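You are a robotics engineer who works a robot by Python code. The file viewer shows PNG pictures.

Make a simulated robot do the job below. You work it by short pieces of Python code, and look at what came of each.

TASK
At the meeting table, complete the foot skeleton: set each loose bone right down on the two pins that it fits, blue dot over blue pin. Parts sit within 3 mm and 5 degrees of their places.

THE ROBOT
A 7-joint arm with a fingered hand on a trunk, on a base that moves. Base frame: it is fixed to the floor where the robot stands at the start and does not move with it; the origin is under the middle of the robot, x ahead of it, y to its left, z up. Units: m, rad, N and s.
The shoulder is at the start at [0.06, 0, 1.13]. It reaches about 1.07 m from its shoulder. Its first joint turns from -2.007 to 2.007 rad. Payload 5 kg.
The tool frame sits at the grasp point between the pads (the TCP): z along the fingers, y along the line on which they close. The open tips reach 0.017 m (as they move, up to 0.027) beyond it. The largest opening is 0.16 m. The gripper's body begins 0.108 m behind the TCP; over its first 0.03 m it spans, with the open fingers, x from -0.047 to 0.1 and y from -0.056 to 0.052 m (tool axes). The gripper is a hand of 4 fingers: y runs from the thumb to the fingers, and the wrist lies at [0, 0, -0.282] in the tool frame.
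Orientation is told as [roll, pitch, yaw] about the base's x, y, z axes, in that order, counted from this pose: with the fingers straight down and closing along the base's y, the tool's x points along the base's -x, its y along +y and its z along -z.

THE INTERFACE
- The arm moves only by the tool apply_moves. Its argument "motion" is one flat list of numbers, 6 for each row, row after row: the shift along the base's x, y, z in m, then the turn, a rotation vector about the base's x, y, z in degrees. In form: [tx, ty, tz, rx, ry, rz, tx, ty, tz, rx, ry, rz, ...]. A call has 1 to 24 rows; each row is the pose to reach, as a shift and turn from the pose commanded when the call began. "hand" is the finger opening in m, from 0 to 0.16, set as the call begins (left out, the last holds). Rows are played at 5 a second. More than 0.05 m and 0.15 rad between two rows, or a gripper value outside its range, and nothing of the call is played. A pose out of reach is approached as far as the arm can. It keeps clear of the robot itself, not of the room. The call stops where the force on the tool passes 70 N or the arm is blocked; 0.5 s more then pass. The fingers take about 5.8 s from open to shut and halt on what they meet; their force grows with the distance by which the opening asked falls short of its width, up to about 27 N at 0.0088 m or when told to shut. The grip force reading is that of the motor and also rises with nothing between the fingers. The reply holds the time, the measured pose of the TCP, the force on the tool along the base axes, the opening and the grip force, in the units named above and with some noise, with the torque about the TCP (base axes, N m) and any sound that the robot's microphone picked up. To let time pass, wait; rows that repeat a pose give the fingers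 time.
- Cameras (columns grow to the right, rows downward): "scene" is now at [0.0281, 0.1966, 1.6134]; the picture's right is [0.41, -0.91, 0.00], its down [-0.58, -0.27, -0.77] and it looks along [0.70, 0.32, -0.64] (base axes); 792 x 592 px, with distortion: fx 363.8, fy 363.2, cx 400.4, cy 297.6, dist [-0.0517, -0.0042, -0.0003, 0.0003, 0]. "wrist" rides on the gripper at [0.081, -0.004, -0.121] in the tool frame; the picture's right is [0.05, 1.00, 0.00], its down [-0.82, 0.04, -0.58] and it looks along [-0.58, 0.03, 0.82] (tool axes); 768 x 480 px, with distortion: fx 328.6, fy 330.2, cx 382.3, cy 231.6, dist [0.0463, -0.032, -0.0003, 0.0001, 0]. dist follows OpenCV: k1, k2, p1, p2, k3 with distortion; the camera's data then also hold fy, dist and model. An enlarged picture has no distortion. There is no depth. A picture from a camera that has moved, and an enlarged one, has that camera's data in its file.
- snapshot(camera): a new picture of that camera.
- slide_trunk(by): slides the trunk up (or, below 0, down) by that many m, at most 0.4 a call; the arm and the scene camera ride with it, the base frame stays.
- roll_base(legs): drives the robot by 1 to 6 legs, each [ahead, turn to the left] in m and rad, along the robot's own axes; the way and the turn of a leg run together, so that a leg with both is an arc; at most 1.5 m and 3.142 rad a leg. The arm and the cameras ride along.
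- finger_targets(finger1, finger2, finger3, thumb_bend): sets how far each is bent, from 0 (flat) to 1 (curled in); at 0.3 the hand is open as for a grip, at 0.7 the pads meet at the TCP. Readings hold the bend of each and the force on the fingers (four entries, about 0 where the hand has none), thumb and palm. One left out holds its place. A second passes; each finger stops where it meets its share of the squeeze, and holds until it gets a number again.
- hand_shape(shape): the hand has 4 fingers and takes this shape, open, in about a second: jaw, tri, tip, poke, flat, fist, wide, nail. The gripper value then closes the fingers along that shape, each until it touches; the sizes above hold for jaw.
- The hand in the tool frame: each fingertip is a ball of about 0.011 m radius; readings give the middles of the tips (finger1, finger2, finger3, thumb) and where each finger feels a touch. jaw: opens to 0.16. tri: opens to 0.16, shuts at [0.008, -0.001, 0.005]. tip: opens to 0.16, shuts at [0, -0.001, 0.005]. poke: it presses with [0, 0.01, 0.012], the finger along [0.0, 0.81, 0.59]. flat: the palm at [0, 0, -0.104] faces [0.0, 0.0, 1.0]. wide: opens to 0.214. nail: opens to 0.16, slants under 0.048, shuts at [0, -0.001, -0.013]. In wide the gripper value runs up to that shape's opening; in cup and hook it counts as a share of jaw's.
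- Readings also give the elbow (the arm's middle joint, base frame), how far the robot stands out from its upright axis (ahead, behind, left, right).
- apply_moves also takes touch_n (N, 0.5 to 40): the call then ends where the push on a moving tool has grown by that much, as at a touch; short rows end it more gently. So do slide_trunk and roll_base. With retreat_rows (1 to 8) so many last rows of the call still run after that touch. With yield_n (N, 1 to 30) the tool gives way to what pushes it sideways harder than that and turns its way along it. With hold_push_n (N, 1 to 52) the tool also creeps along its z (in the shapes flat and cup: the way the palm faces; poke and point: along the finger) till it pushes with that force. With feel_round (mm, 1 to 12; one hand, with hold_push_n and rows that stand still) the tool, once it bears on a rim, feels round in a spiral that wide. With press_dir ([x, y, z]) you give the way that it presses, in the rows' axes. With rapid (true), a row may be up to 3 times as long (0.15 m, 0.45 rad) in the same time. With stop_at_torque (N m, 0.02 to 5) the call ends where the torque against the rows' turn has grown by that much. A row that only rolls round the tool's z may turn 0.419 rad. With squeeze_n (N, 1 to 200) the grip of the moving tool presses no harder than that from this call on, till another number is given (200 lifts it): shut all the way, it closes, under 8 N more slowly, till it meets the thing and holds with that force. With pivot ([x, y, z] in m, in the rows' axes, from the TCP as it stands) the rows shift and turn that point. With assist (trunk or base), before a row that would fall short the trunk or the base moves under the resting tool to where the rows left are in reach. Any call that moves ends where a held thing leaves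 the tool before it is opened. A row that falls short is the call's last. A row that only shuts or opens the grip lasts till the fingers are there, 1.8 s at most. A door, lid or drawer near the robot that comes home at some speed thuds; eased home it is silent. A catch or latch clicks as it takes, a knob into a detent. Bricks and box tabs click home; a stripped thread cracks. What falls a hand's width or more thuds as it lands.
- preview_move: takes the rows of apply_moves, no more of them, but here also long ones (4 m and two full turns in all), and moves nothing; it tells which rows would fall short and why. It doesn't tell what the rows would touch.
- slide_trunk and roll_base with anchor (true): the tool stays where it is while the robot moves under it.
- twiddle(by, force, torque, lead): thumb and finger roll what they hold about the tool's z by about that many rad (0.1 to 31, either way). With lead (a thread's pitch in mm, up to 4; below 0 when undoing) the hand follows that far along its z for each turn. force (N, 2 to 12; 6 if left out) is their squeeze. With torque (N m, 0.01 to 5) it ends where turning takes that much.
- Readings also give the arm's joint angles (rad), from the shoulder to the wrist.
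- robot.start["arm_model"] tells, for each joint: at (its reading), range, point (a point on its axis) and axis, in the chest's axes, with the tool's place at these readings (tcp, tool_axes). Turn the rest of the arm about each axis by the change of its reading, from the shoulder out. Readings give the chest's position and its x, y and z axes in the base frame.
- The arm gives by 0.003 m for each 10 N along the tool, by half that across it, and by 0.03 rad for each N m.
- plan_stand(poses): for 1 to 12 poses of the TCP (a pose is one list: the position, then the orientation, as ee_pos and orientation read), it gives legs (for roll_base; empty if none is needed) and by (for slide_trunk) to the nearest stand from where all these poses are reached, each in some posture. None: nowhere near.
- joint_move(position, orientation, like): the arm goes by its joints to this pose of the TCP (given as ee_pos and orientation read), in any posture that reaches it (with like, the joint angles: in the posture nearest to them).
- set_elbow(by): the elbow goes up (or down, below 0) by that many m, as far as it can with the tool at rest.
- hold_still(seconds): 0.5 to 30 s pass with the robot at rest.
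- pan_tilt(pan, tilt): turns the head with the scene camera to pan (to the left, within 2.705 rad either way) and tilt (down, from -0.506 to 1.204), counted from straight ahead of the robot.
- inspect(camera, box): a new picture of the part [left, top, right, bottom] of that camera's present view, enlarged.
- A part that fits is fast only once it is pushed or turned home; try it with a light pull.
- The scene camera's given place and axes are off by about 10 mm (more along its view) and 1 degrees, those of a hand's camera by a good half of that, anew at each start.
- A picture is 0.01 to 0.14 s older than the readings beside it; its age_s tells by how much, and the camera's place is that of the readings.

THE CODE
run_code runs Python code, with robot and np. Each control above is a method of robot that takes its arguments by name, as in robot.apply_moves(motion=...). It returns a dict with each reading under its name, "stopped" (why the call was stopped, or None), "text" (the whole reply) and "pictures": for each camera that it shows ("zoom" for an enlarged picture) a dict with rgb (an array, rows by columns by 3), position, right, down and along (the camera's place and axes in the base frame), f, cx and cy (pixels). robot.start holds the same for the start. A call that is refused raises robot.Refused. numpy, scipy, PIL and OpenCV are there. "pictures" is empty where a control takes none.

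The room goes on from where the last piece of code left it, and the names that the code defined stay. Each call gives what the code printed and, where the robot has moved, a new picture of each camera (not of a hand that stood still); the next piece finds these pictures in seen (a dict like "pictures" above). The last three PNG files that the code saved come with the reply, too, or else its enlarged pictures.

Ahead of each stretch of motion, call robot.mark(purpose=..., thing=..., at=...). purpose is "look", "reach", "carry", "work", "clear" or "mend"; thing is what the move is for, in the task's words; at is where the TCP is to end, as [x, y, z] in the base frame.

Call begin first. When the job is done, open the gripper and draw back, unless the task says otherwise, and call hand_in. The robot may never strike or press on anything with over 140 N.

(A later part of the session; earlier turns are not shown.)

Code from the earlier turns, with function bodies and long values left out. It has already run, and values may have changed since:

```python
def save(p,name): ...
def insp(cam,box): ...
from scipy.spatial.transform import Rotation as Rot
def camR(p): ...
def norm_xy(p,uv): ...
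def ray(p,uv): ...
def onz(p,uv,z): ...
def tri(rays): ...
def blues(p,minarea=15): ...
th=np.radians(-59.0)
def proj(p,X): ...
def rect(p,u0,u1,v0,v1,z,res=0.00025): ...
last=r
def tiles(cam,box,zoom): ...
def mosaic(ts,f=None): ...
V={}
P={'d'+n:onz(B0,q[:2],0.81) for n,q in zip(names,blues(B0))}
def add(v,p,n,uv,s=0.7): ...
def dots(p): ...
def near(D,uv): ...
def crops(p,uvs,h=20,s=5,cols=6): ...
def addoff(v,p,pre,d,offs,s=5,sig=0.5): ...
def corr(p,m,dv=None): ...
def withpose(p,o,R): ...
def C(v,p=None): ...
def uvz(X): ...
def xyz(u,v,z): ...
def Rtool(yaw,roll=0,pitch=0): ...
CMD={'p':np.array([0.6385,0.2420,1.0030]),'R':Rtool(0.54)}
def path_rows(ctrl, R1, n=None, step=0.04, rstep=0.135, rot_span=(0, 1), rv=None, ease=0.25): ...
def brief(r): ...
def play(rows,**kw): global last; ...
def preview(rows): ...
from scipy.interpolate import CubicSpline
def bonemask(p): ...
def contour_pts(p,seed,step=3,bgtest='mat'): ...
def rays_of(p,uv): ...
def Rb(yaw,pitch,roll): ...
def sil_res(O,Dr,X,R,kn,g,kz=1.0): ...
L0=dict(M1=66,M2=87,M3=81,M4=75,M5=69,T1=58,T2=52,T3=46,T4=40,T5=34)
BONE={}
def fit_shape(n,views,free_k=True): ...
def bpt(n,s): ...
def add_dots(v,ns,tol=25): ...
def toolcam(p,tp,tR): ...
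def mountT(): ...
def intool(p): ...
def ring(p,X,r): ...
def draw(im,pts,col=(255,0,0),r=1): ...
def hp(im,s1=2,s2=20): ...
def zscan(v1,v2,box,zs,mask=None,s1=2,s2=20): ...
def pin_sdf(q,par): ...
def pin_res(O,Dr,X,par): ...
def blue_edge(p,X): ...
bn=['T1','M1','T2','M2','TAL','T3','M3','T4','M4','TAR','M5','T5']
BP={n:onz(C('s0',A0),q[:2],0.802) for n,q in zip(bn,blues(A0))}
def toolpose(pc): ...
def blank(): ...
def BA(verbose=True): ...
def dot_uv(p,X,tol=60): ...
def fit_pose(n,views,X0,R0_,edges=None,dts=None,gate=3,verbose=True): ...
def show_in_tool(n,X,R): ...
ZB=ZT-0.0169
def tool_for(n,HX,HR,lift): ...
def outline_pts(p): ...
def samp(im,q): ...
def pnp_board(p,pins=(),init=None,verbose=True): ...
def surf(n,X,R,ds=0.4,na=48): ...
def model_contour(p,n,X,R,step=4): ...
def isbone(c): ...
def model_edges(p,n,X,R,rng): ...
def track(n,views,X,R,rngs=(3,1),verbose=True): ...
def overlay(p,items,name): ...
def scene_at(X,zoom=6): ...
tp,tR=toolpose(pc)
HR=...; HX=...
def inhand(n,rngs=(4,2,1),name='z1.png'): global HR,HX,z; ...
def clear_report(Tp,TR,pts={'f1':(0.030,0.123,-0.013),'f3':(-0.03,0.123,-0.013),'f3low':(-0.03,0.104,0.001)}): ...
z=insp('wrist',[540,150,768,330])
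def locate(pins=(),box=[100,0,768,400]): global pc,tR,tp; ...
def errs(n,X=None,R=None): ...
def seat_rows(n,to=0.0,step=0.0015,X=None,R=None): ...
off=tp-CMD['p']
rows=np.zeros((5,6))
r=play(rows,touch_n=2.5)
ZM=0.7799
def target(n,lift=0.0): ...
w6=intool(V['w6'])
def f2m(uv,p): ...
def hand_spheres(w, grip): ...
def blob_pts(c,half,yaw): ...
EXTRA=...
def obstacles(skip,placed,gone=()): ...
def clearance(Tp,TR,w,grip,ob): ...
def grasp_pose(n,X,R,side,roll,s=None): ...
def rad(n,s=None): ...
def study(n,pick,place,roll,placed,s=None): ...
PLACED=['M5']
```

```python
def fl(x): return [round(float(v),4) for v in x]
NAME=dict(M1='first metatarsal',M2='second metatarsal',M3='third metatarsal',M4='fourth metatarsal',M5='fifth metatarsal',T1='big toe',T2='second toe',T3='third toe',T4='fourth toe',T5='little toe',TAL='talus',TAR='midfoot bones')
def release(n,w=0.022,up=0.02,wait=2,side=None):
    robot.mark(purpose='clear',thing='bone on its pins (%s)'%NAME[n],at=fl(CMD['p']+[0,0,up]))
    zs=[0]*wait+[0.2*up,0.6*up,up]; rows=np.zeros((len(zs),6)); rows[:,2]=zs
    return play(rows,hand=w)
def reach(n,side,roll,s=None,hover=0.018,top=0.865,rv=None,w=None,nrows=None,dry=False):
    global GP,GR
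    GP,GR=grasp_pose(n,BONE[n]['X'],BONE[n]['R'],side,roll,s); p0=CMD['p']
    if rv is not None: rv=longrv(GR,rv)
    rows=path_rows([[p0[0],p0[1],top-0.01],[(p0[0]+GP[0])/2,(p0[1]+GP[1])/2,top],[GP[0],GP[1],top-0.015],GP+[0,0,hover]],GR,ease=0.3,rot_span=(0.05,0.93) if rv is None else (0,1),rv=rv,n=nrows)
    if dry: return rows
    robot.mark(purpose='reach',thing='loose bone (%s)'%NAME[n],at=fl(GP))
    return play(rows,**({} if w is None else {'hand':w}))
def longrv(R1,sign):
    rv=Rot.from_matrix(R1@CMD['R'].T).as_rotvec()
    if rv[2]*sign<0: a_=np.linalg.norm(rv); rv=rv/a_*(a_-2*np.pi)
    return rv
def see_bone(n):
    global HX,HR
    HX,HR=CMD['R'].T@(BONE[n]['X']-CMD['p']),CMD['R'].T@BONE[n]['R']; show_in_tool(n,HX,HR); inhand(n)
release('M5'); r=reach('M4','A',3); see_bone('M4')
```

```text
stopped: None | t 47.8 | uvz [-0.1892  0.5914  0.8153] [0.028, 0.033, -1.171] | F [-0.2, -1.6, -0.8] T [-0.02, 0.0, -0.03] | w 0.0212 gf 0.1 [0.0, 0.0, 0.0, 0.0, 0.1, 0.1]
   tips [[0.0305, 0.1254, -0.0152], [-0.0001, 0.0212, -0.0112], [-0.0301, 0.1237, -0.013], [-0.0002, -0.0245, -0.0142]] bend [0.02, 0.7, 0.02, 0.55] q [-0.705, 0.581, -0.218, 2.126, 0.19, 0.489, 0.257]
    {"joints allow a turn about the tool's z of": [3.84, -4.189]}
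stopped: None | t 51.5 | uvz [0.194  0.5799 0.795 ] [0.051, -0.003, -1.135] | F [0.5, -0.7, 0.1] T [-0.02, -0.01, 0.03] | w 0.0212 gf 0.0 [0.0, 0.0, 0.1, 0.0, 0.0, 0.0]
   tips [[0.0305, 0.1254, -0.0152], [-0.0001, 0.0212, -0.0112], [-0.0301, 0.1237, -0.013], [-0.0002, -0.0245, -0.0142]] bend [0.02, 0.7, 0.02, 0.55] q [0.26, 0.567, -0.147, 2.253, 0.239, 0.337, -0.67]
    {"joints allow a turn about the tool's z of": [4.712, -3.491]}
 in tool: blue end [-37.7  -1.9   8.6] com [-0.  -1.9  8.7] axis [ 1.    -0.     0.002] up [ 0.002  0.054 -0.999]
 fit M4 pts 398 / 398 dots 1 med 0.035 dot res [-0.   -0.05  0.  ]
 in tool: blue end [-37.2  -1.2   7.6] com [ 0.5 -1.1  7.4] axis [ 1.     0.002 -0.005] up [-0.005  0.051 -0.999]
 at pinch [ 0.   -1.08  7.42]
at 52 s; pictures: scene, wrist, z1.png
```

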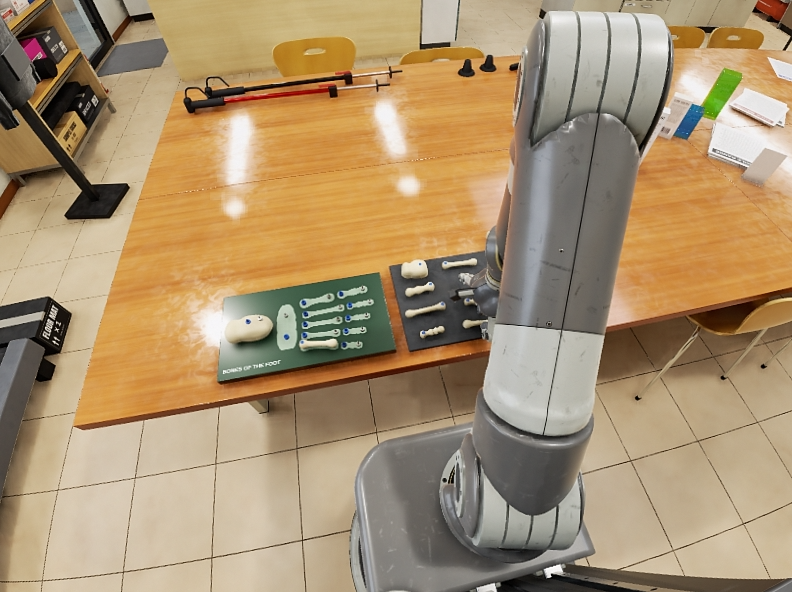

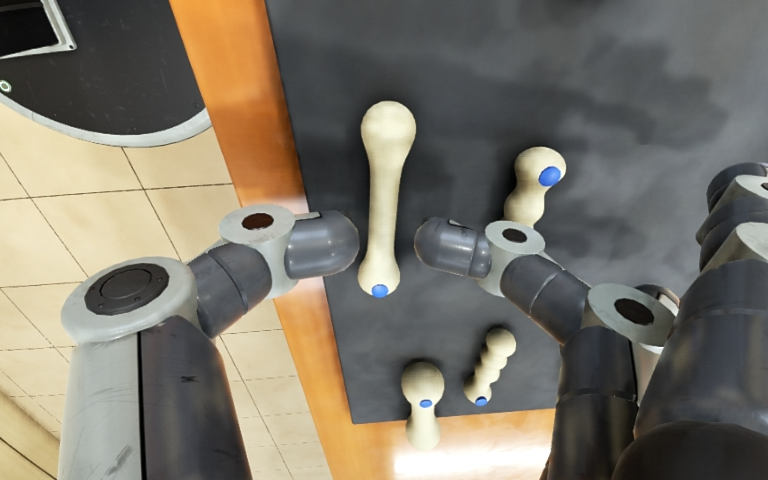

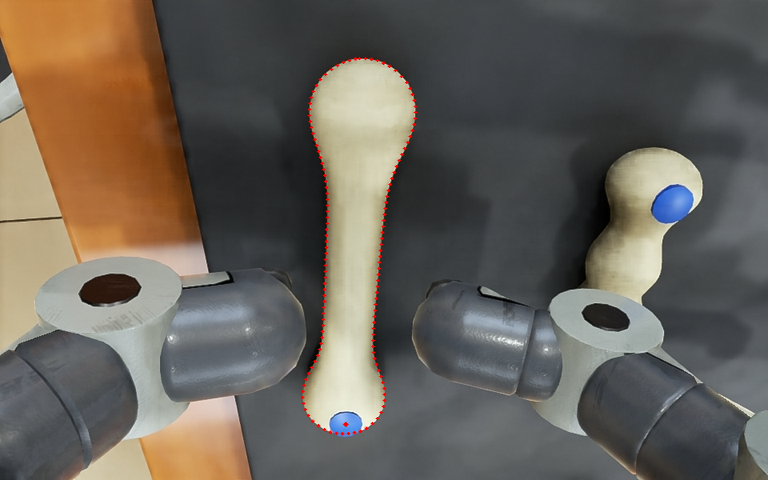

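```python
def check_placed(ns,name='z3.png'):
    its=[]
    for n in ns:
        Xt,Rt=target(n); sp=scene_at(Xt+Rt[:,0]*0.03); X,R=track(n,[sp],Xt,Rt,rngs=(3,1),verbose=False)
        o,d=ray(sp,proj(sp,X)[0]); e=X-Xt; e=e-d*(e@d); L=np.linalg.norm((P['s'+n]-BP[n])[:2]); e2=X+R[:,0]*L-Xt-Rt[:,0]*L; o,d=ray(sp,proj(sp,X+R[:,0]*L)[0]); e2=e2-d*(e2@d)
        print(n,'across-view offset mm',(uvz(e)*1000).round(1),(uvz(e2)*1000).round(1)); its.append((n,Xt,Rt))
    overlay(sp,its,name)
check_placed(['M5'])
def descend(n,roll,s=None,over=0.002):
    global HX
    s=BONE[n]['com'] if s is None else s; zin=-0.0032-BONE[n]['hb']+0.019*np.sin(np.radians(abs(roll)))
    d=CMD['R']@(HX+HR[:,0]*s/1000-np.array([0,-0.001,zin])); D=-d[2]
    zs=np.r_[np.linspace(0,D-0.003,int(np.ceil((D-0.003)/0.0048))+1)[1:],np.arange(D-0.0015,D+over+1e-6,0.0007)]
    rows=np.zeros((len(zs),6)); rows[:,2]=-zs; rows[:,:2]=np.minimum(1,np.arange(1,len(zs)+1)/2)[:,None]*d[:2]
    z0=CMD['p'][2]; b0=(CMD['R']@(HX+HR[:,0]*s/1000))[2]
    r=play(rows,touch_n=2.5); HX=HX-CMD['R'].T@d; inhand(n)
    if r['stopped']: CMD['p'][2]=z0+b0-(CMD['R']@(HX+HR[:,0]*s/1000))[2]
    return r
r=descend('M4',3)
if r['stopped']:
    r=play([[0,0,0,0,0,0]]*5,hand=0.0,squeeze_n=2.2); inhand('M4')
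```

```text
M5 across-view offset mm [-0.1 -0.  -0. ] [-0.2  0.   0. ]
!! stopped; planned end [0.1927 0.5813 0.7772]
stopped: stopped in row 9: the force on the tool changed by as much as was asked; the commanded pose now lies on the row's line, as far along as the tool got | t 54.1 | uvz [0.1932 0.5815 0.7783] [0.051, -0.003, -1.135] | F [0.5, 0.8, 1.0] T [-0.03, 0.03, 0.0] | w 0.0212 gf 0.1 [0.0, 0.1, 0.0, 0.0, 1.6, 0.0]
   tips [[0.0305, 0.1254, -0.0152], [-0.0001, 0.0212, -0.0112], [-0.0301, 0.1237, -0.013], [-0.0001, -0.0233, -0.0144]] bend [0.02, 0.7, 0.02, 0.55] q [0.279, 0.611, -0.122, 2.243, 0.26, 0.295, -0.668]
    {'touch': [None, None, None, [-0.0009, -0.0238, -0.0021]], "joints allow a turn about the tool's z of": [4.712, -3.491], 'stopped in row 9': "the force on the tool changed by as much as was asked; the commanded pose now lies on the row's line, as far along as the tool got"}
 fit M4 pts 414 / 414 dots 1 med 0.032 dot res [ 0.03  1.1  -0.02]
 in tool: blue end [-38.   -1.2  -9.3] com [-0.3 -1.2 -9.4] axis [ 1.     0.002 -0.003] up [-0.003  0.054 -0.999]
 at pinch [ 0.   -1.16 -9.37]
stopped: None | t 55.8 | uvz [0.1932 0.5813 0.7783] [0.051, -0.003, -1.135] | F [-0.7, -0.3, 1.9] T [-0.05, 0.02, -0.01] | w 0.0088 gf 2.0 [0.0, 2.0, 0.0, 0.0, 2.6, 0.1]
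   tips [[0.0302, 0.1147, -0.007], [-0.0001, 0.0136, -0.0106], [-0.0299, 0.1157, -0.0077], [0.0002, -0.0176, -0.0139]] bend [0.11, 0.73, 0.09, 0.58] q [0.279, 0.611, -0.122, 2.244, 0.26, 0.293, -0.668]
    {'mean force': [0.21, -0.3, 1.68], 'touch': [None, [0.0, 0.005, -0.0074], None, [-0.0005, -0.0115, -0.0067]], "joints allow a turn about the tool's z of": [4.712, -3.491]}
 fit M4 pts 363 / 413 dots 1 med 0.037 dot res [ 0.04  1.1  -0.03]
 in tool: blue end [-38.   -0.8  -9.2] com [-0.3 -0.7 -9.4] axis [ 1.     0.002 -0.003] up [-0.003  0.056 -0.998]
 at pinch [ 0.   -0.67 -9.36]
at 56 s; pictures: scene, wrist, z3.png, z1.png
```

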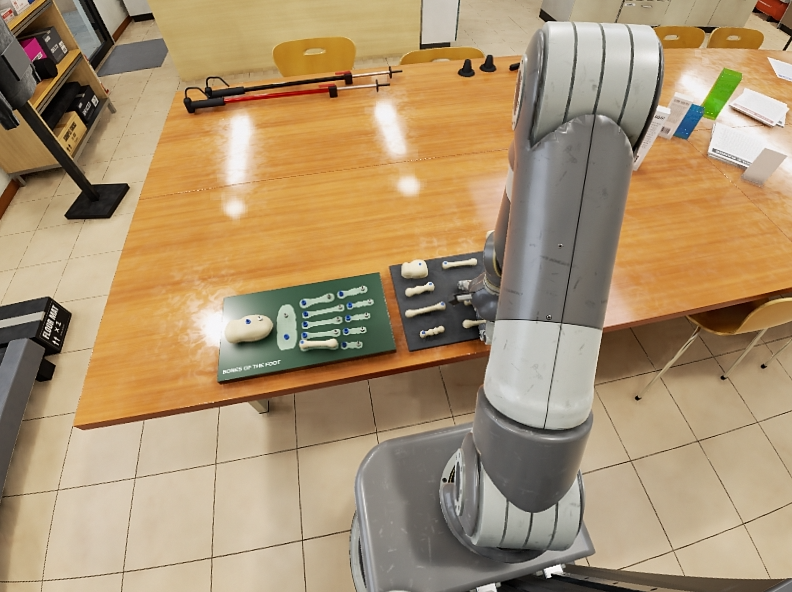

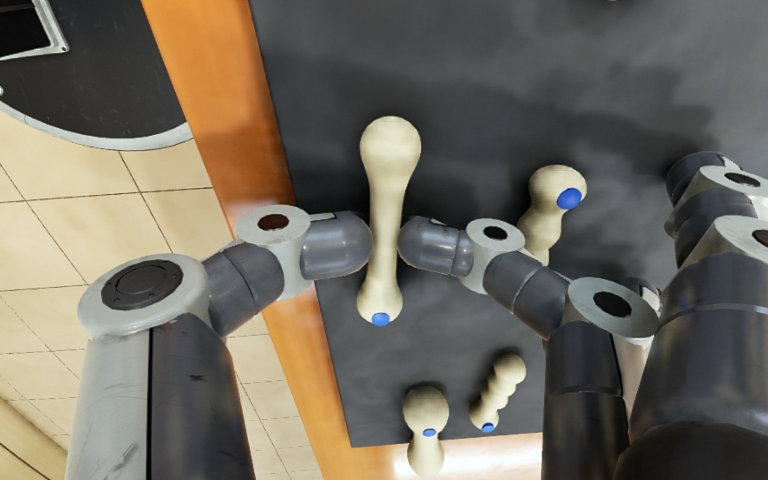

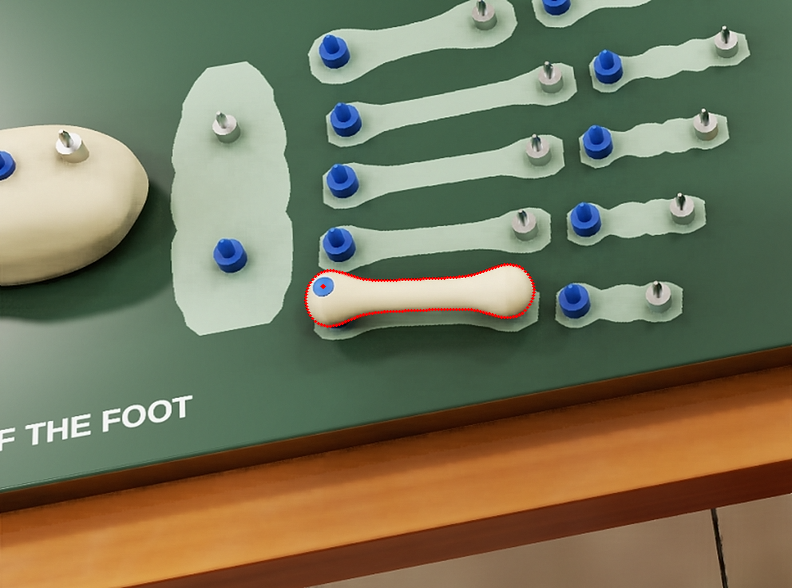

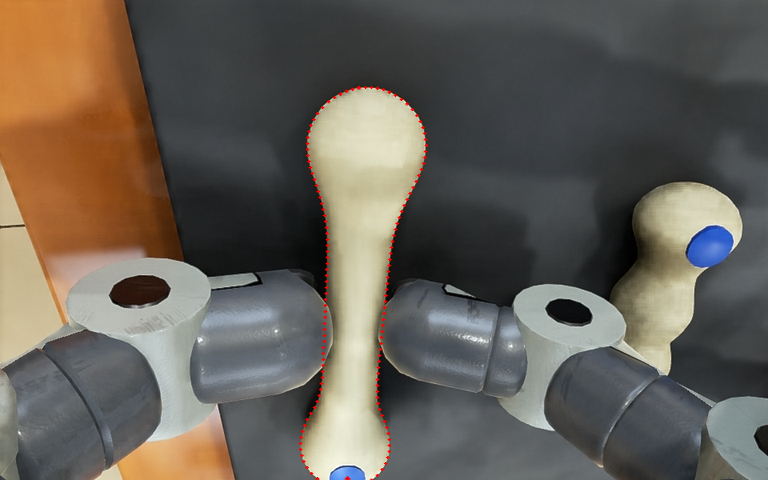

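```python
def inhand(n,rngs=(4,2,1),name='z1.png'):
    global HX,HR,z
    z=insp('wrist',[160,70,608,350]); HX,HR=track(n,[intool(z)],HX,HR,rngs=rngs); show_in_tool(n,HX,HR)
    if name: overlay(intool(z),[(n,HX,HR)],name)
def lift(n,h=0.03):
    Tp,TR=tool_for(n,HX,HR,0); robot.mark(purpose='carry',thing='loose bone (%s)'%NAME[n],at=fl(Tp))
    rows=np.zeros((4,6)); rows[:,2]=np.array([0.17,0.45,0.75,1])*h
    r=play(rows); inhand(n); return r
def carry_rows(n,hover=0.015,top=0.85,sign=None,nrows=None):
    Tp,TR=tool_for(n,HX,HR,hover); p0=CMD['p']; rv=None if sign is None else longrv(TR,sign)
    return path_rows([[p0[0],p0[1],top-0.005],[(p0[0]+Tp[0])/2,(p0[1]+Tp[1])/2,top],[Tp[0],Tp[1],top],Tp],TR,ease=0.3,step=0.035,rot_span=(0.1,0.9) if sign is None else (0,1),rv=rv,n=nrows)
def path_clear(rows,n,w,grip,held=True):
    ob=obstacles(n,PLACED); out=[]
    for q in rows:
        Tp=CMD['p']+q[:3]; TR=Rot.from_rotvec(np.radians(q[3:])).as_matrix()@CMD['R']; c=min(clearance(Tp,TR,w,grip,ob).values()); out.append(c[0])
    print('path clearance',out)
r=lift('M4')
rows=carry_rows('M4',sign=-1); print(np.abs(np.diff(rows[:,5])).max()); preview(rows); path_clear(rows,'M4',8,True)
```

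```text
stopped: None | t 56.9 | uvz [0.1932 0.5815 0.8075] [0.052, -0.002, -1.133] | F [-0.8, -0.7, 0.0] T [0.0, -0.04, -0.06] | w 0.008 gf 2.3 [0.0, 1.8, 0.1, 0.0, 1.9, 0.0]
   tips [[0.0302, 0.1147, -0.007], [-0.0001, 0.0136, -0.0106], [-0.0302, 0.1145, -0.0059], [-0.0002, -0.0188, -0.0135]] bend [0.11, 0.73, 0.11, 0.58] q [0.243, 0.534, -0.161, 2.257, 0.216, 0.368, -0.661]
    {'touch': [None, [0.0002, 0.0051, -0.0081], None, [-0.0003, -0.0077, -0.0089]], "joints allow a turn about the tool's z of": [4.712, -3.491]}
 fit M4 pts 307 / 373 dots 1 med 0.045 dot res [-0.   -0.05  0.  ]
 in tool: blue end [-38.   -1.   -8.8] com [-0.3 -0.9 -8.9] axis [ 1.     0.002 -0.002] up [-0.002  0.04  -0.999]
8.098895614583256
every row is in reach
fingertips at the last pose, as now bent (base frame): [[0.341, 0.42, 0.822], [0.418, 0.492, 0.822], [0.315, 0.475, 0.821], [0.448, 0.506, 0.824]]
path clearance [36.0, 40.5, 48.1, 51.4, 56.7, 61.0, 53.9, 53.5, 54.4, 56.5, 59.7, 59.3, 57.5, 49.3, 44.0, 46.7, 44.0, 42.9, 33.6, 28.4, 22.7, 15.1, 10.2, 8.5]
at 57 s; pictures: scene, wrist, z1.png
```

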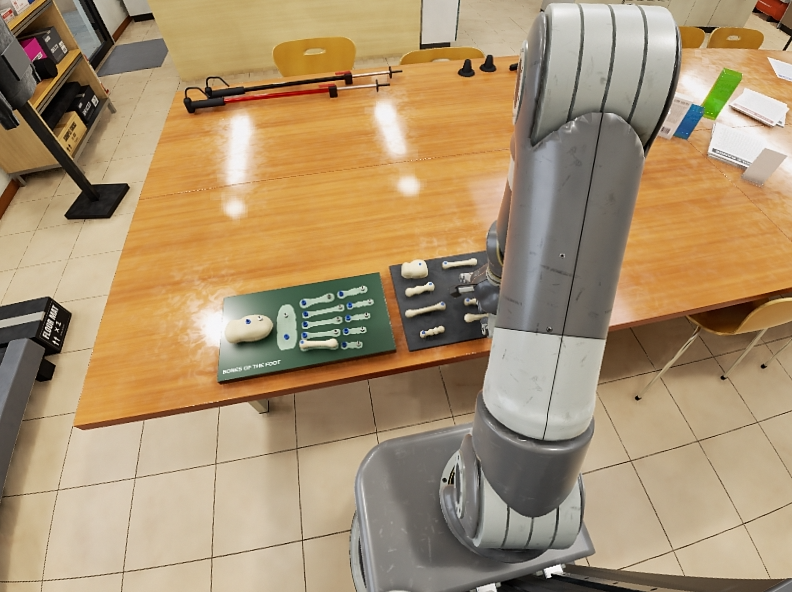

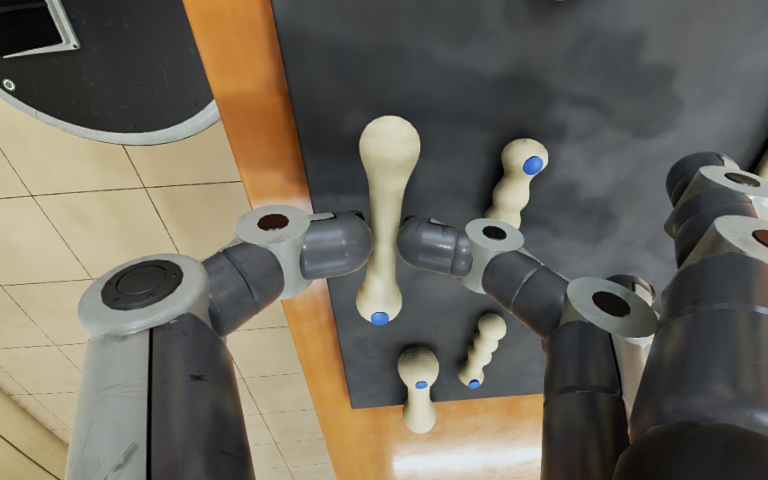

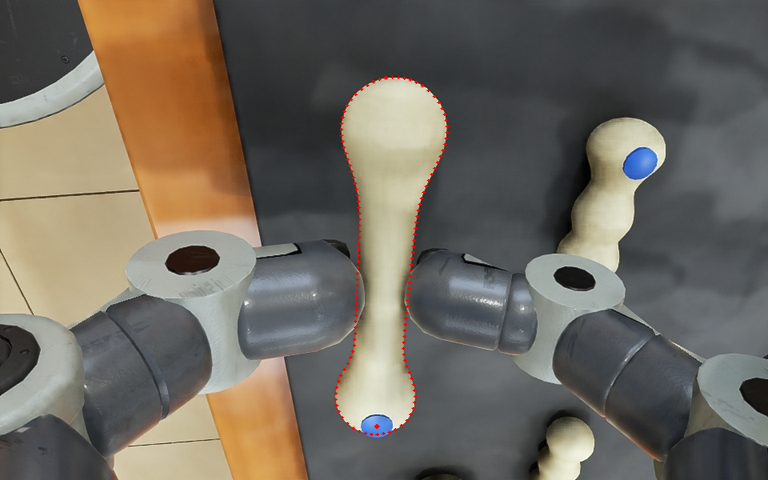

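```python
r=play(rows)
inhand('M4'); locate(['M3','M2','TAR']); errs('M4')
```

```text
stopped: None | t 62.1 | uvz [-0.2052  0.6265  0.8098] [0.042, -0.004, 2.027] | F [0.3, 1.4, -0.8] T [0.0, 0.03, 0.0] | w 0.0079 gf 2.1 [0.0, 1.8, 0.0, 0.0, 1.8, 0.0]
   tips [[0.0302, 0.1147, -0.007], [-0.0001, 0.0136, -0.0106], [-0.0302, 0.1145, -0.0059], [-0.0002, -0.0188, -0.0135]] bend [0.11, 0.73, 0.11, 0.58] q [-1.274, 0.997, -1.0, 1.943, 0.817, 1.105, 2.594]
    {'touch': [None, [0.0, 0.0049, -0.0081], None, [-0.0004, -0.0087, -0.0093]], "joints allow a turn about the tool's z of": [0.873, -6.283]}
 fit M4 pts 311 / 353 dots 1 med 0.040 dot res [-0.05 -2.31  0.05]
 in tool: blue end [-38.   -1.   -8.8] com [-0.3 -0.9 -8.9] axis [ 1.     0.002 -0.004] up [-0.004 -0.059 -0.998]
 pnp: edges 261 pins [] med 0.090 dx [ 0.81  1.43 -0.62] dr [-0.0013 -0.001  -0.0001]
 tool [-0.206   0.6265  0.8096] [ 0.041  -0.0039  2.0276] true-cmd [ 1.1  1.4 -1.7] [0.0013 0.0014 0.0025]
 hole err mm: blue [-0.77  0.77 13.32] silver [-0.77  0.95 13.3 ] rot deg [-5.7  0.   0.1]
at 62 s; pictures: scene, wrist, z1.png
```

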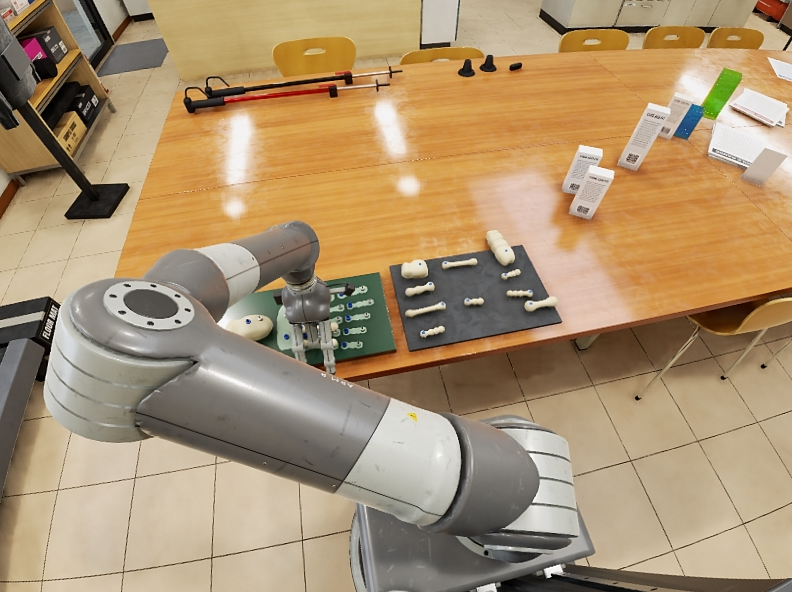

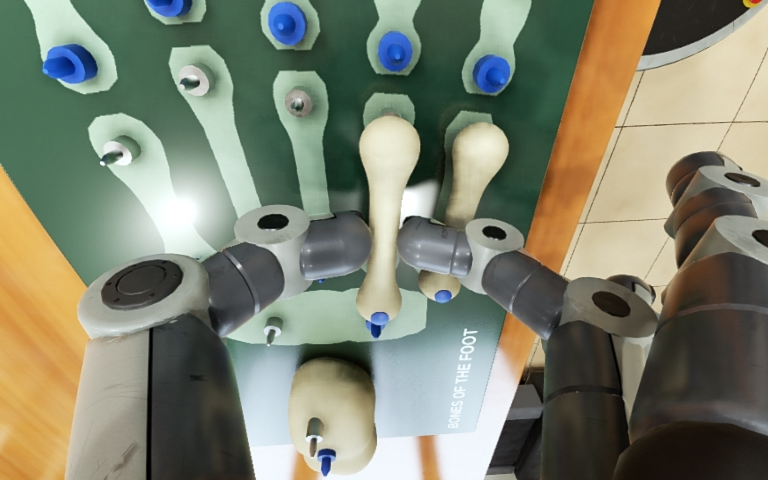

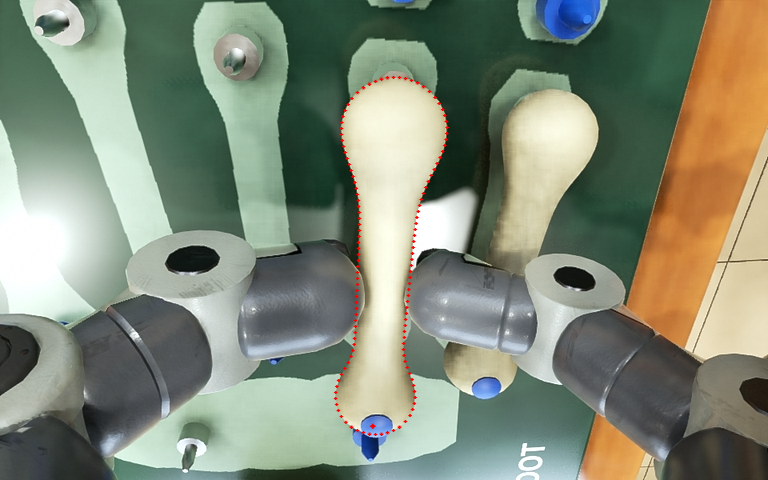

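```python
def set_roll(R,up):
    x_=R[:,0]; z_=up-x_*(up@x_); z_/=np.linalg.norm(z_); return np.c_[x_,np.cross(z_,x_),z_]
HR=set_roll(HR,np.array([-0.002,0.04,-0.999])); errs('M4')
def dot_uv(p,X,tol=60):
    D=dots(p)
    if not len(D): return None
    q=proj(p,X)[0]; i=np.argmin(np.linalg.norm(D[:,:2]-q,axis=1)); w=D[i,:2]
    if np.linalg.norm(w-q)>tol: return None
    v=X-p['position']; dist=np.linalg.norm(v); ca=v@p['along']/dist; area=np.pi*(0.0043*p['f']/dist)**2/ca**3*(abs(v[2])/dist+0.04)
    if not 0.75<D[i,2]/area<1.22: print('  dot skipped, area ratio %.2f'%(D[i,2]/area)); return None
    return w
def seat_rows(n,to=0.0,step=0.0015,X=None,R=None,roll=0.0):
    if X is None: X,R=tp+tR@HX,tR@HR
    Xt,Rt=target(n,to)
    if roll:  # positive lifts the finger side, about the bone's underside
        Q=Rot.from_rotvec(-tR[:,0]*np.radians(roll)).as_matrix(); b0=Xt-[0,0,BONE[n]['hb']-0.002]; Xt=b0+Q@(Xt-b0); Rt=Q@Rt
    dR=Rt@R.T; d=Xt+dR@(tp-X)-tp; rv=np.degrees(Rot.from_matrix(dR).as_rotvec())
    k=max(3,int(np.ceil(abs(d[2])/step))); t=np.arange(1,k+1)/k; a_=np.minimum(1,np.arange(1,k+1)/2)
    return np.c_[a_*d[0],a_*d[1],t*d[2],a_[:,None]*rv]
def seat(n,to,roll=0.0,pins=(),touch=2.5,step=0.0012):
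    off=tp-CMD['p']; rows=seat_rows(n,to,roll=roll,step=step); path_clear(rows,n,last['gripper_width']*1000,True)
    r=play(rows,touch_n=touch); inhand(n); locate(pins); errs(n)
    if r['stopped']: CMD['p'][2]=tp[2]-off[2]
    return r
r=seat('M4',0.003,roll=3,pins=['T5','T4'])
```

```text
hole err mm: blue [-0.77  1.47 13.28] silver [-0.77  1.65 13.27] rot deg [-0.1  0.   0.1]
path clearance [7.8, 7.1, 6.1, 5.0, 4.0, 3.0, 2.1, 1.1, 0.0]
!! stopped; planned end [-0.2048  0.6231  0.8011]
stopped: stopped in row 9: the force on the tool changed by as much as was asked; the commanded pose now lies on the row's line, as far along as the tool got | t 64.4 | uvz [-0.2044  0.6235  0.8026] [0.093, -0.003, 2.024] | F [1.0, -0.1, 1.6] T [-0.01, 0.07, 0.02] | w 0.008 gf 1.9 [0.0, 3.4, 0.0, 0.1, 2.1, 0.1]
   tips [[0.0302, 0.1147, -0.007], [0.0001, 0.0132, -0.0113], [-0.0302, 0.1145, -0.0059], [-0.0002, -0.0188, -0.0135]] bend [0.11, 0.73, 0.11, 0.58] q [-1.23, 1.014, -0.974, 1.904, 0.777, 1.161, 2.59]
    {'touch': [None, [0.0003, 0.0163, -0.0074], None, [0.0001, -0.0072, -0.009]], "joints allow a turn about the tool's z of": [0.873, -6.283], 'stopped in row 9': "the force on the tool changed by as much as was asked; the commanded pose now lies on the row's line, as far along as the tool got"}
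  dot skipped, area ratio 2.93
 fit M4 pts 293 / 362 dots 0 med 0.051 dot res []
 in tool: blue end [-38.   -1.2  -8.8] com [-0.3 -1.1 -8.9] axis [ 1.     0.003 -0.004] up [-0.004  0.04  -0.999]
 pnp: edges 228 pins ['T5', 'T4'] med 0.086 dx [ 0.25  1.53 -0.02] dr [-0.0014 -0.0006  0.0002]
 tool [-0.2055  0.6248  0.8027] [ 0.0935 -0.0021  2.0219] true-cmd [1.1 1.5 1.5] [-0.0004  0.0019 -0.0008]
 hole err mm: blue [-0.09  0.25  6.2 ] silver [-0.09 -0.    6.38] rot deg [-3.1 -0.1 -0.2]
at 64 s; pictures: scene, wrist, z1.png
```

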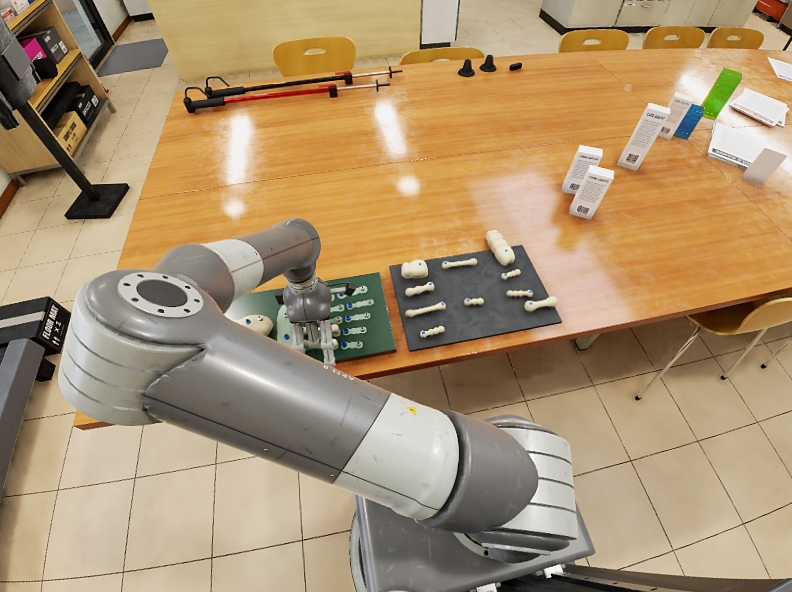

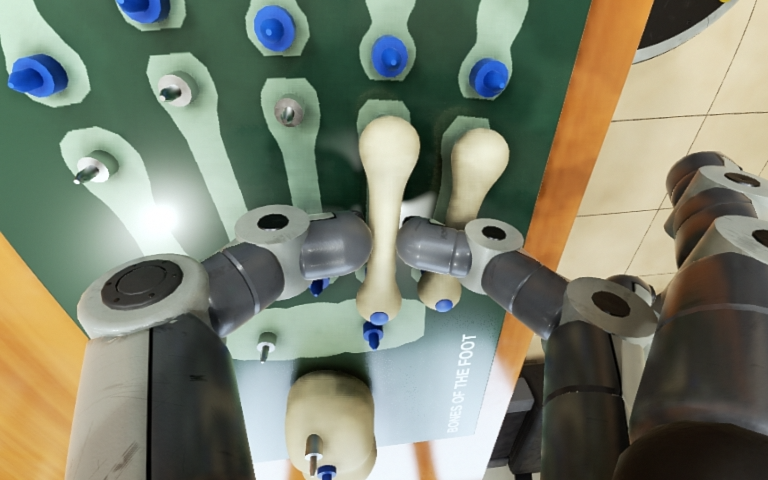

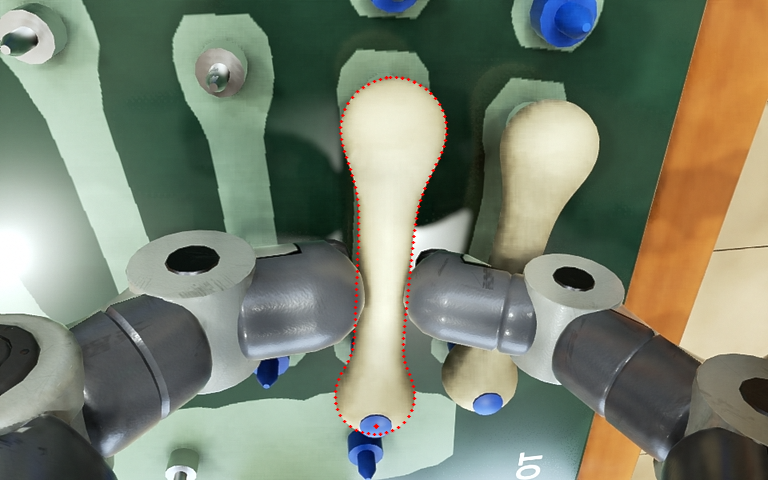

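```python
def letgo(n,w,pins=(),rise=0.0015):
    global HX,HR
    robot.mark(purpose='clear',thing='bone on its pins (%s)'%NAME[n],at=fl(CMD['p']+[0,0,0.02]))
    r=play([[0,0,0,0,0,0],[0,0,rise,0,0,0]],hand=w); locate(pins); X,R=target(n,0.001); HX,HR=tR.T@(X-tp),tR.T@R; inhand(n); errs(n); return r
r=letgo('M4',0.0165,['T5','T4'])
```

```text
stopped: None | t 65.9 | uvz [-0.2043  0.6234  0.8052] [0.093, -0.003, 2.024] | F [1.4, 0.7, 0.1] T [0.01, 0.04, 0.03] | w 0.0155 gf 0.1 [0.0, 0.3, 0.1, 0.1, 0.0, 0.0]
   tips [[0.0302, 0.1147, -0.007], [0.0005, 0.0184, -0.011], [-0.0302, 0.1145, -0.0059], [0.0003, -0.0222, -0.0122]] bend [0.11, 0.71, 0.11, 0.56] q [-1.234, 1.012, -0.977, 1.906, 0.775, 1.162, 2.592]
    {'touch': [None, [-0.0001, 0.0292, -0.0025], None, None], "joints allow a turn about the tool's z of": [0.873, -6.283]}
 pnp: edges 237 pins ['T5', 'T4'] med 0.089 dx [-0.86  1.39  0.6 ] dr [-0.0018 -0.0002 -0.0005]
 tool [-0.2059  0.6242  0.8042] [ 0.0931 -0.0022  2.022 ] true-cmd [ 0.3  1.6 -1.7] [-0.0002  0.0015 -0.0008]
 fit M4 pts 314 / 366 dots 1 med 0.065 dot res [-0.   -0.07 -0.  ]
 in tool: blue end [-37.7  -2.1  -0.9] com [-0.  -2.  -1.1] axis [ 1.     0.002 -0.007] up [-0.007  0.09  -0.996]
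 hole err mm: blue [-0.2   0.12 -0.22] silver [-0.2  -0.09  0.15] rot deg [-0.2 -0.3 -0.2]
at 66 s; pictures: scene, wrist, z1.png
```

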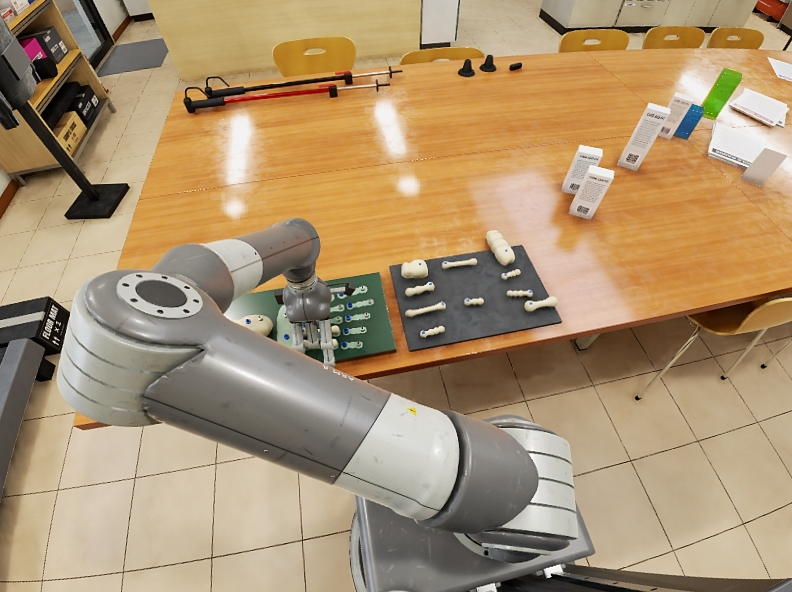

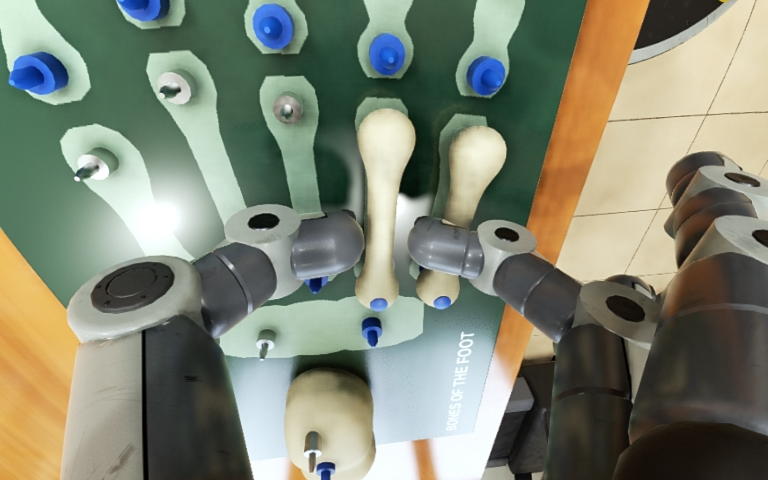

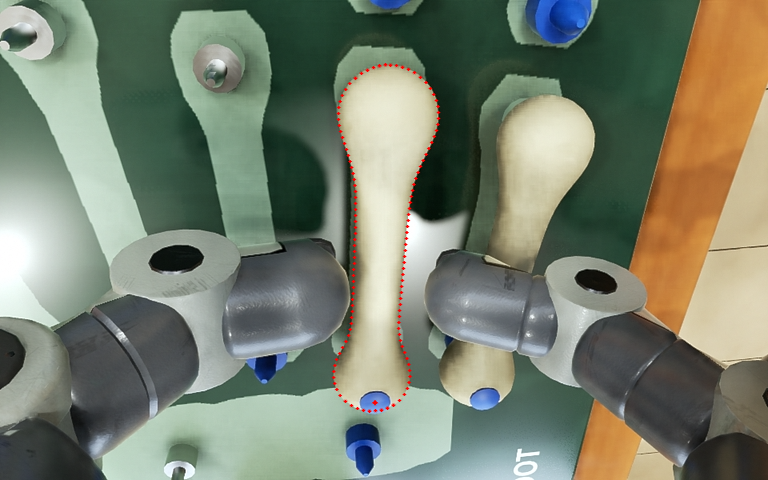

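```python
PLACED.append('M4')
def up(h=0.012):
    rows=np.zeros((2,6)); rows[:,2]=[0.4*h,h]; return play(rows)
study('T5','B','B',2,PLACED,s=11.5)
up()
rows=reach('T5','B',2,s=11.5,top=0.85,dry=True); preview(rows); path_clear(rows,'T5',24,True)
r=reach('T5','B',2,s=11.5,top=0.85,w=0.025); see_bone('T5')
```

```text
T5 pick B {'finger': (59.6, 'M2'), 'thumb': (55.4, 'M3'), 'spare': (53.8, 'T3')}
T5 place B {'finger': (18.8, 'M5'), 'thumb': (-1.0, 'bT4'), 'spare': (81.0, 'M5')}
stopped: None | t 66.7 | uvz [-0.204   0.6235  0.8171] [0.092, -0.004, 2.023] | F [0.2, -0.5, 0.5] T [-0.01, 0.01, -0.02] | w 0.0162 gf 0.1 [0.0, 0.0, 0.1, 0.1, 0.0, 0.1]
   tips [[0.0305, 0.1229, -0.0127], [0.0005, 0.0195, -0.0113], [-0.0303, 0.1221, -0.0132], [-0.0006, -0.0209, -0.0135]] bend [0.03, 0.71, 0.04, 0.57] q [-1.244, 0.99, -0.993, 1.911, 0.75, 1.175, 2.597]
    {"joints allow a turn about the tool's z of": [1.047, -6.283]}
every row is in reach
fingertips at the last pose, as now bent (base frame): [[0.547, 0.096, 0.812], [0.631, 0.164, 0.806], [0.525, 0.151, 0.812], [0.668, 0.179, 0.807]]
path clearance [16.0, 24.1, 27.6, 35.0, 40.8, 40.1, 57.9, 54.4, 53.1, 53.4, 45.9, 51.4, 59.8, 58.9, 56.6, 55.3]
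stopped: None | t 70.3 | uvz [0.1869 0.6435 0.7945] [0.038, -0.005, 1.967] | F [-0.1, -0.5, -0.2] T [-0.02, -0.03, 0.02] | w 0.0214 gf 0.2 [0.1, 0.0, 0.1, 0.1, 0.0, 0.0]
   tips [[0.0298, 0.1239, -0.0152], [0.0006, 0.0225, -0.0107], [-0.0299, 0.124, -0.0149], [0.0004, -0.0244, -0.0128]] bend [0.02, 0.69, 0.02, 0.54] q [-0.442, 0.972, -0.944, 2.0, 0.831, 0.995, 1.861]
    {"joints allow a turn about the tool's z of": [1.745, -6.283]}
 in tool: blue end [-11.5  -1.6   9.1] com [ 5.3 -1.6  9.1] axis [ 1.    -0.     0.003] up [ 0.003  0.038 -0.999]
 fit T5 pts 399 / 407 dots 1 med 0.034 dot res [ 0.    0.06 -0.  ]
 in tool: blue end [-11.9  -0.5   7.2] com [ 4.9 -0.6  7.2] axis [ 1.    -0.002 -0.   ] up [-0.     0.042 -0.999]
at 70 s; pictures: scene, wrist, z1.png
```

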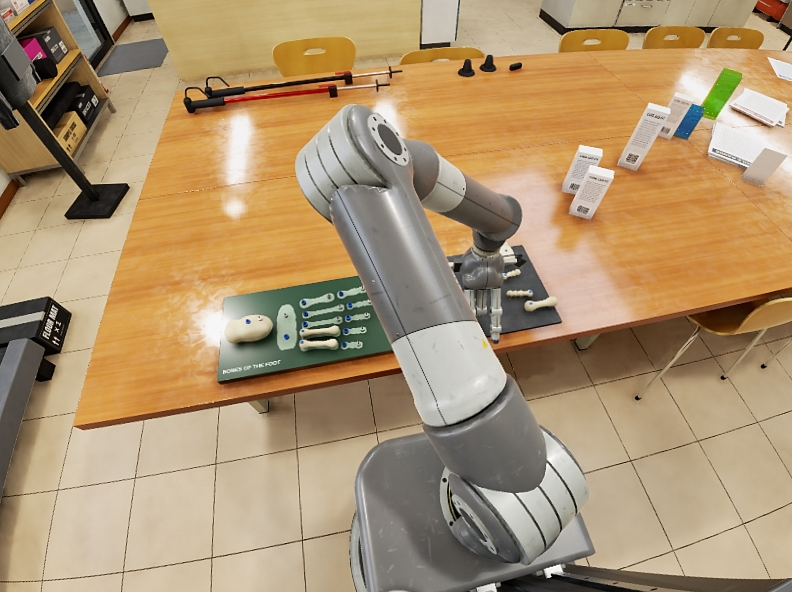

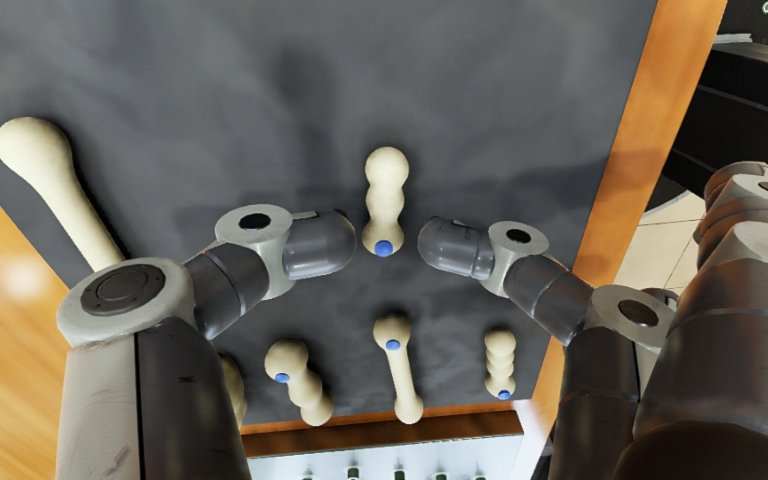

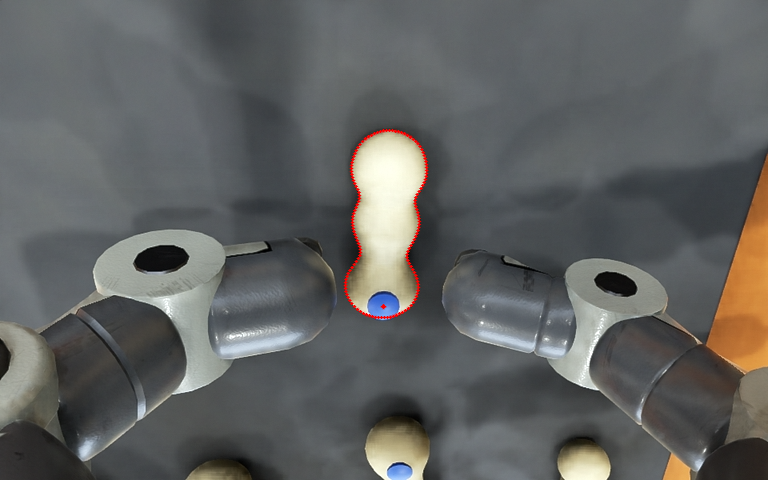

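```python
def pick(n,roll,s=None,sq=2.2,h=0.03):
    r=descend(n,roll,s)
    if not r['stopped']: print('no touch'); return False
    r=play([[0,0,0,0,0,0]]*5,hand=0.0,squeeze_n=sq); inhand(n)
    if min(r['finger forces'][1],r['finger forces'][4])<1.2 or r['gripper_width']<0.005: print('poor grip'); return False
    lift(n,h); return True
ok=pick('T5',2,11.5)
if ok: rows=carry_rows('T5',top=0.845,hover=0.016); preview(rows); path_clear(rows,'T5',10,True)
```

```text
!! stopped; planned end [0.1864 0.6427 0.7774]
stopped: stopped in row 8: the force on the tool changed by as much as was asked; the commanded pose now lies on the row's line, as far along as the tool got | t 72.4 | uvz [0.1872 0.6434 0.7782] [0.036, -0.002, 1.966] | F [-0.4, -0.3, 0.6] T [0.01, -0.03, 0.0] | w 0.0237 gf 0.2 [0.0, 0.0, 0.0, 0.1, 0.3, 0.1]
   tips [[0.0298, 0.1239, -0.0152], [0.0006, 0.0225, -0.0107], [-0.0299, 0.124, -0.0149], [-0.0003, -0.0255, -0.0145]] bend [0.02, 0.69, 0.02, 0.54] q [-0.428, 0.998, -0.918, 1.995, 0.869, 0.972, 1.848]
    {'touch': [None, None, None, [-0.0001, -0.0258, -0.0016]], "joints allow a turn about the tool's z of": [1.571, -6.283], 'stopped in row 8': "the force on the tool changed by as much as was asked; the commanded pose now lies on the row's line, as far along as the tool got"}
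 fit T5 pts 377 / 418 dots 1 med 0.033 dot res [ 0.    0.09 -0.  ]
 in tool: blue end [-11.3  -0.2  -8.2] com [ 5.5 -0.2 -8.3] axis [ 1.    -0.003 -0.003] up [-0.003  0.038 -0.999]
stopped: None | t 74.4 | uvz [0.1873 0.6435 0.7782] [0.036, -0.002, 1.966] | F [0.5, -1.0, -0.3] T [0.0, 0.03, 0.02] | w 0.007 gf 2.1 [0.1, 2.0, 0.1, 0.0, 1.9, 0.0]
   tips [[0.0304, 0.115, -0.0074], [0.0004, 0.0115, -0.0115], [-0.0299, 0.1143, -0.0065], [0.0, -0.0185, -0.0141]] bend [0.09, 0.74, 0.1, 0.58] q [-0.428, 0.998, -0.918, 1.995, 0.869, 0.972, 1.848]
    {'mean force': [0.02, 0.02, 0.2], 'touch': [None, [-0.0024, 0.0044, -0.0099], None, [-0.0027, -0.0078, -0.01]], "joints allow a turn about the tool's z of": [1.571, -6.283]}
 fit T5 pts 278 / 334 dots 1 med 0.038 dot res [0. 0. 0.]
 in tool: blue end [-11.5  -1.4  -8.3] com [ 5.3 -1.5 -8.4] axis [ 1.    -0.005 -0.004] up [-0.004  0.042 -0.999]
stopped: None | t 75.7 | uvz [0.1864 0.6441 0.8088] [0.036, -0.002, 1.966] | F [-0.2, 0.0, -0.7] T [0.0, 0.04, 0.02] | w 0.007 gf 1.6 [0.0, 2.0, 0.1, 0.1, 2.0, 0.1]
   tips [[0.0299, 0.1149, -0.0058], [0.0004, 0.0115, -0.0115], [-0.0299, 0.1143, -0.0065], [0.0, -0.0185, -0.0141]] bend [0.09, 0.74, 0.1, 0.58] q [-0.459, 0.946, -0.967, 2.007, 0.798, 1.012, 1.873]
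    {'touch': [None, [-0.0023, 0.0041, -0.0101], None, [-0.0034, -0.0081, -0.0093]], "joints allow a turn about the tool's z of": [1.745, -6.283]}
 fit T5 pts 283 / 346 dots 1 med 0.037 dot res [ 0.    0.01 -0.  ]
 in tool: blue end [-11.5  -1.4  -8.3] com [ 5.3 -1.5 -8.3] axis [ 1.    -0.004  0.001] up [ 0.001  0.051 -0.999]
every row is in reach
fingertips at the last pose, as now bent (base frame): [[0.33, 0.349, 0.823], [0.415, 0.415, 0.823], [0.308, 0.405, 0.824], [0.444, 0.426, 0.824]]
path clearance [63.0, 65.8, 62.7, 51.7, 45.5, 51.2, 50.8, 49.9, 63.5, 54.3, 38.3, 34.2, 25.9, 15.8, 12.4]
at 76 s; pictures: scene, wrist, z1.png
```

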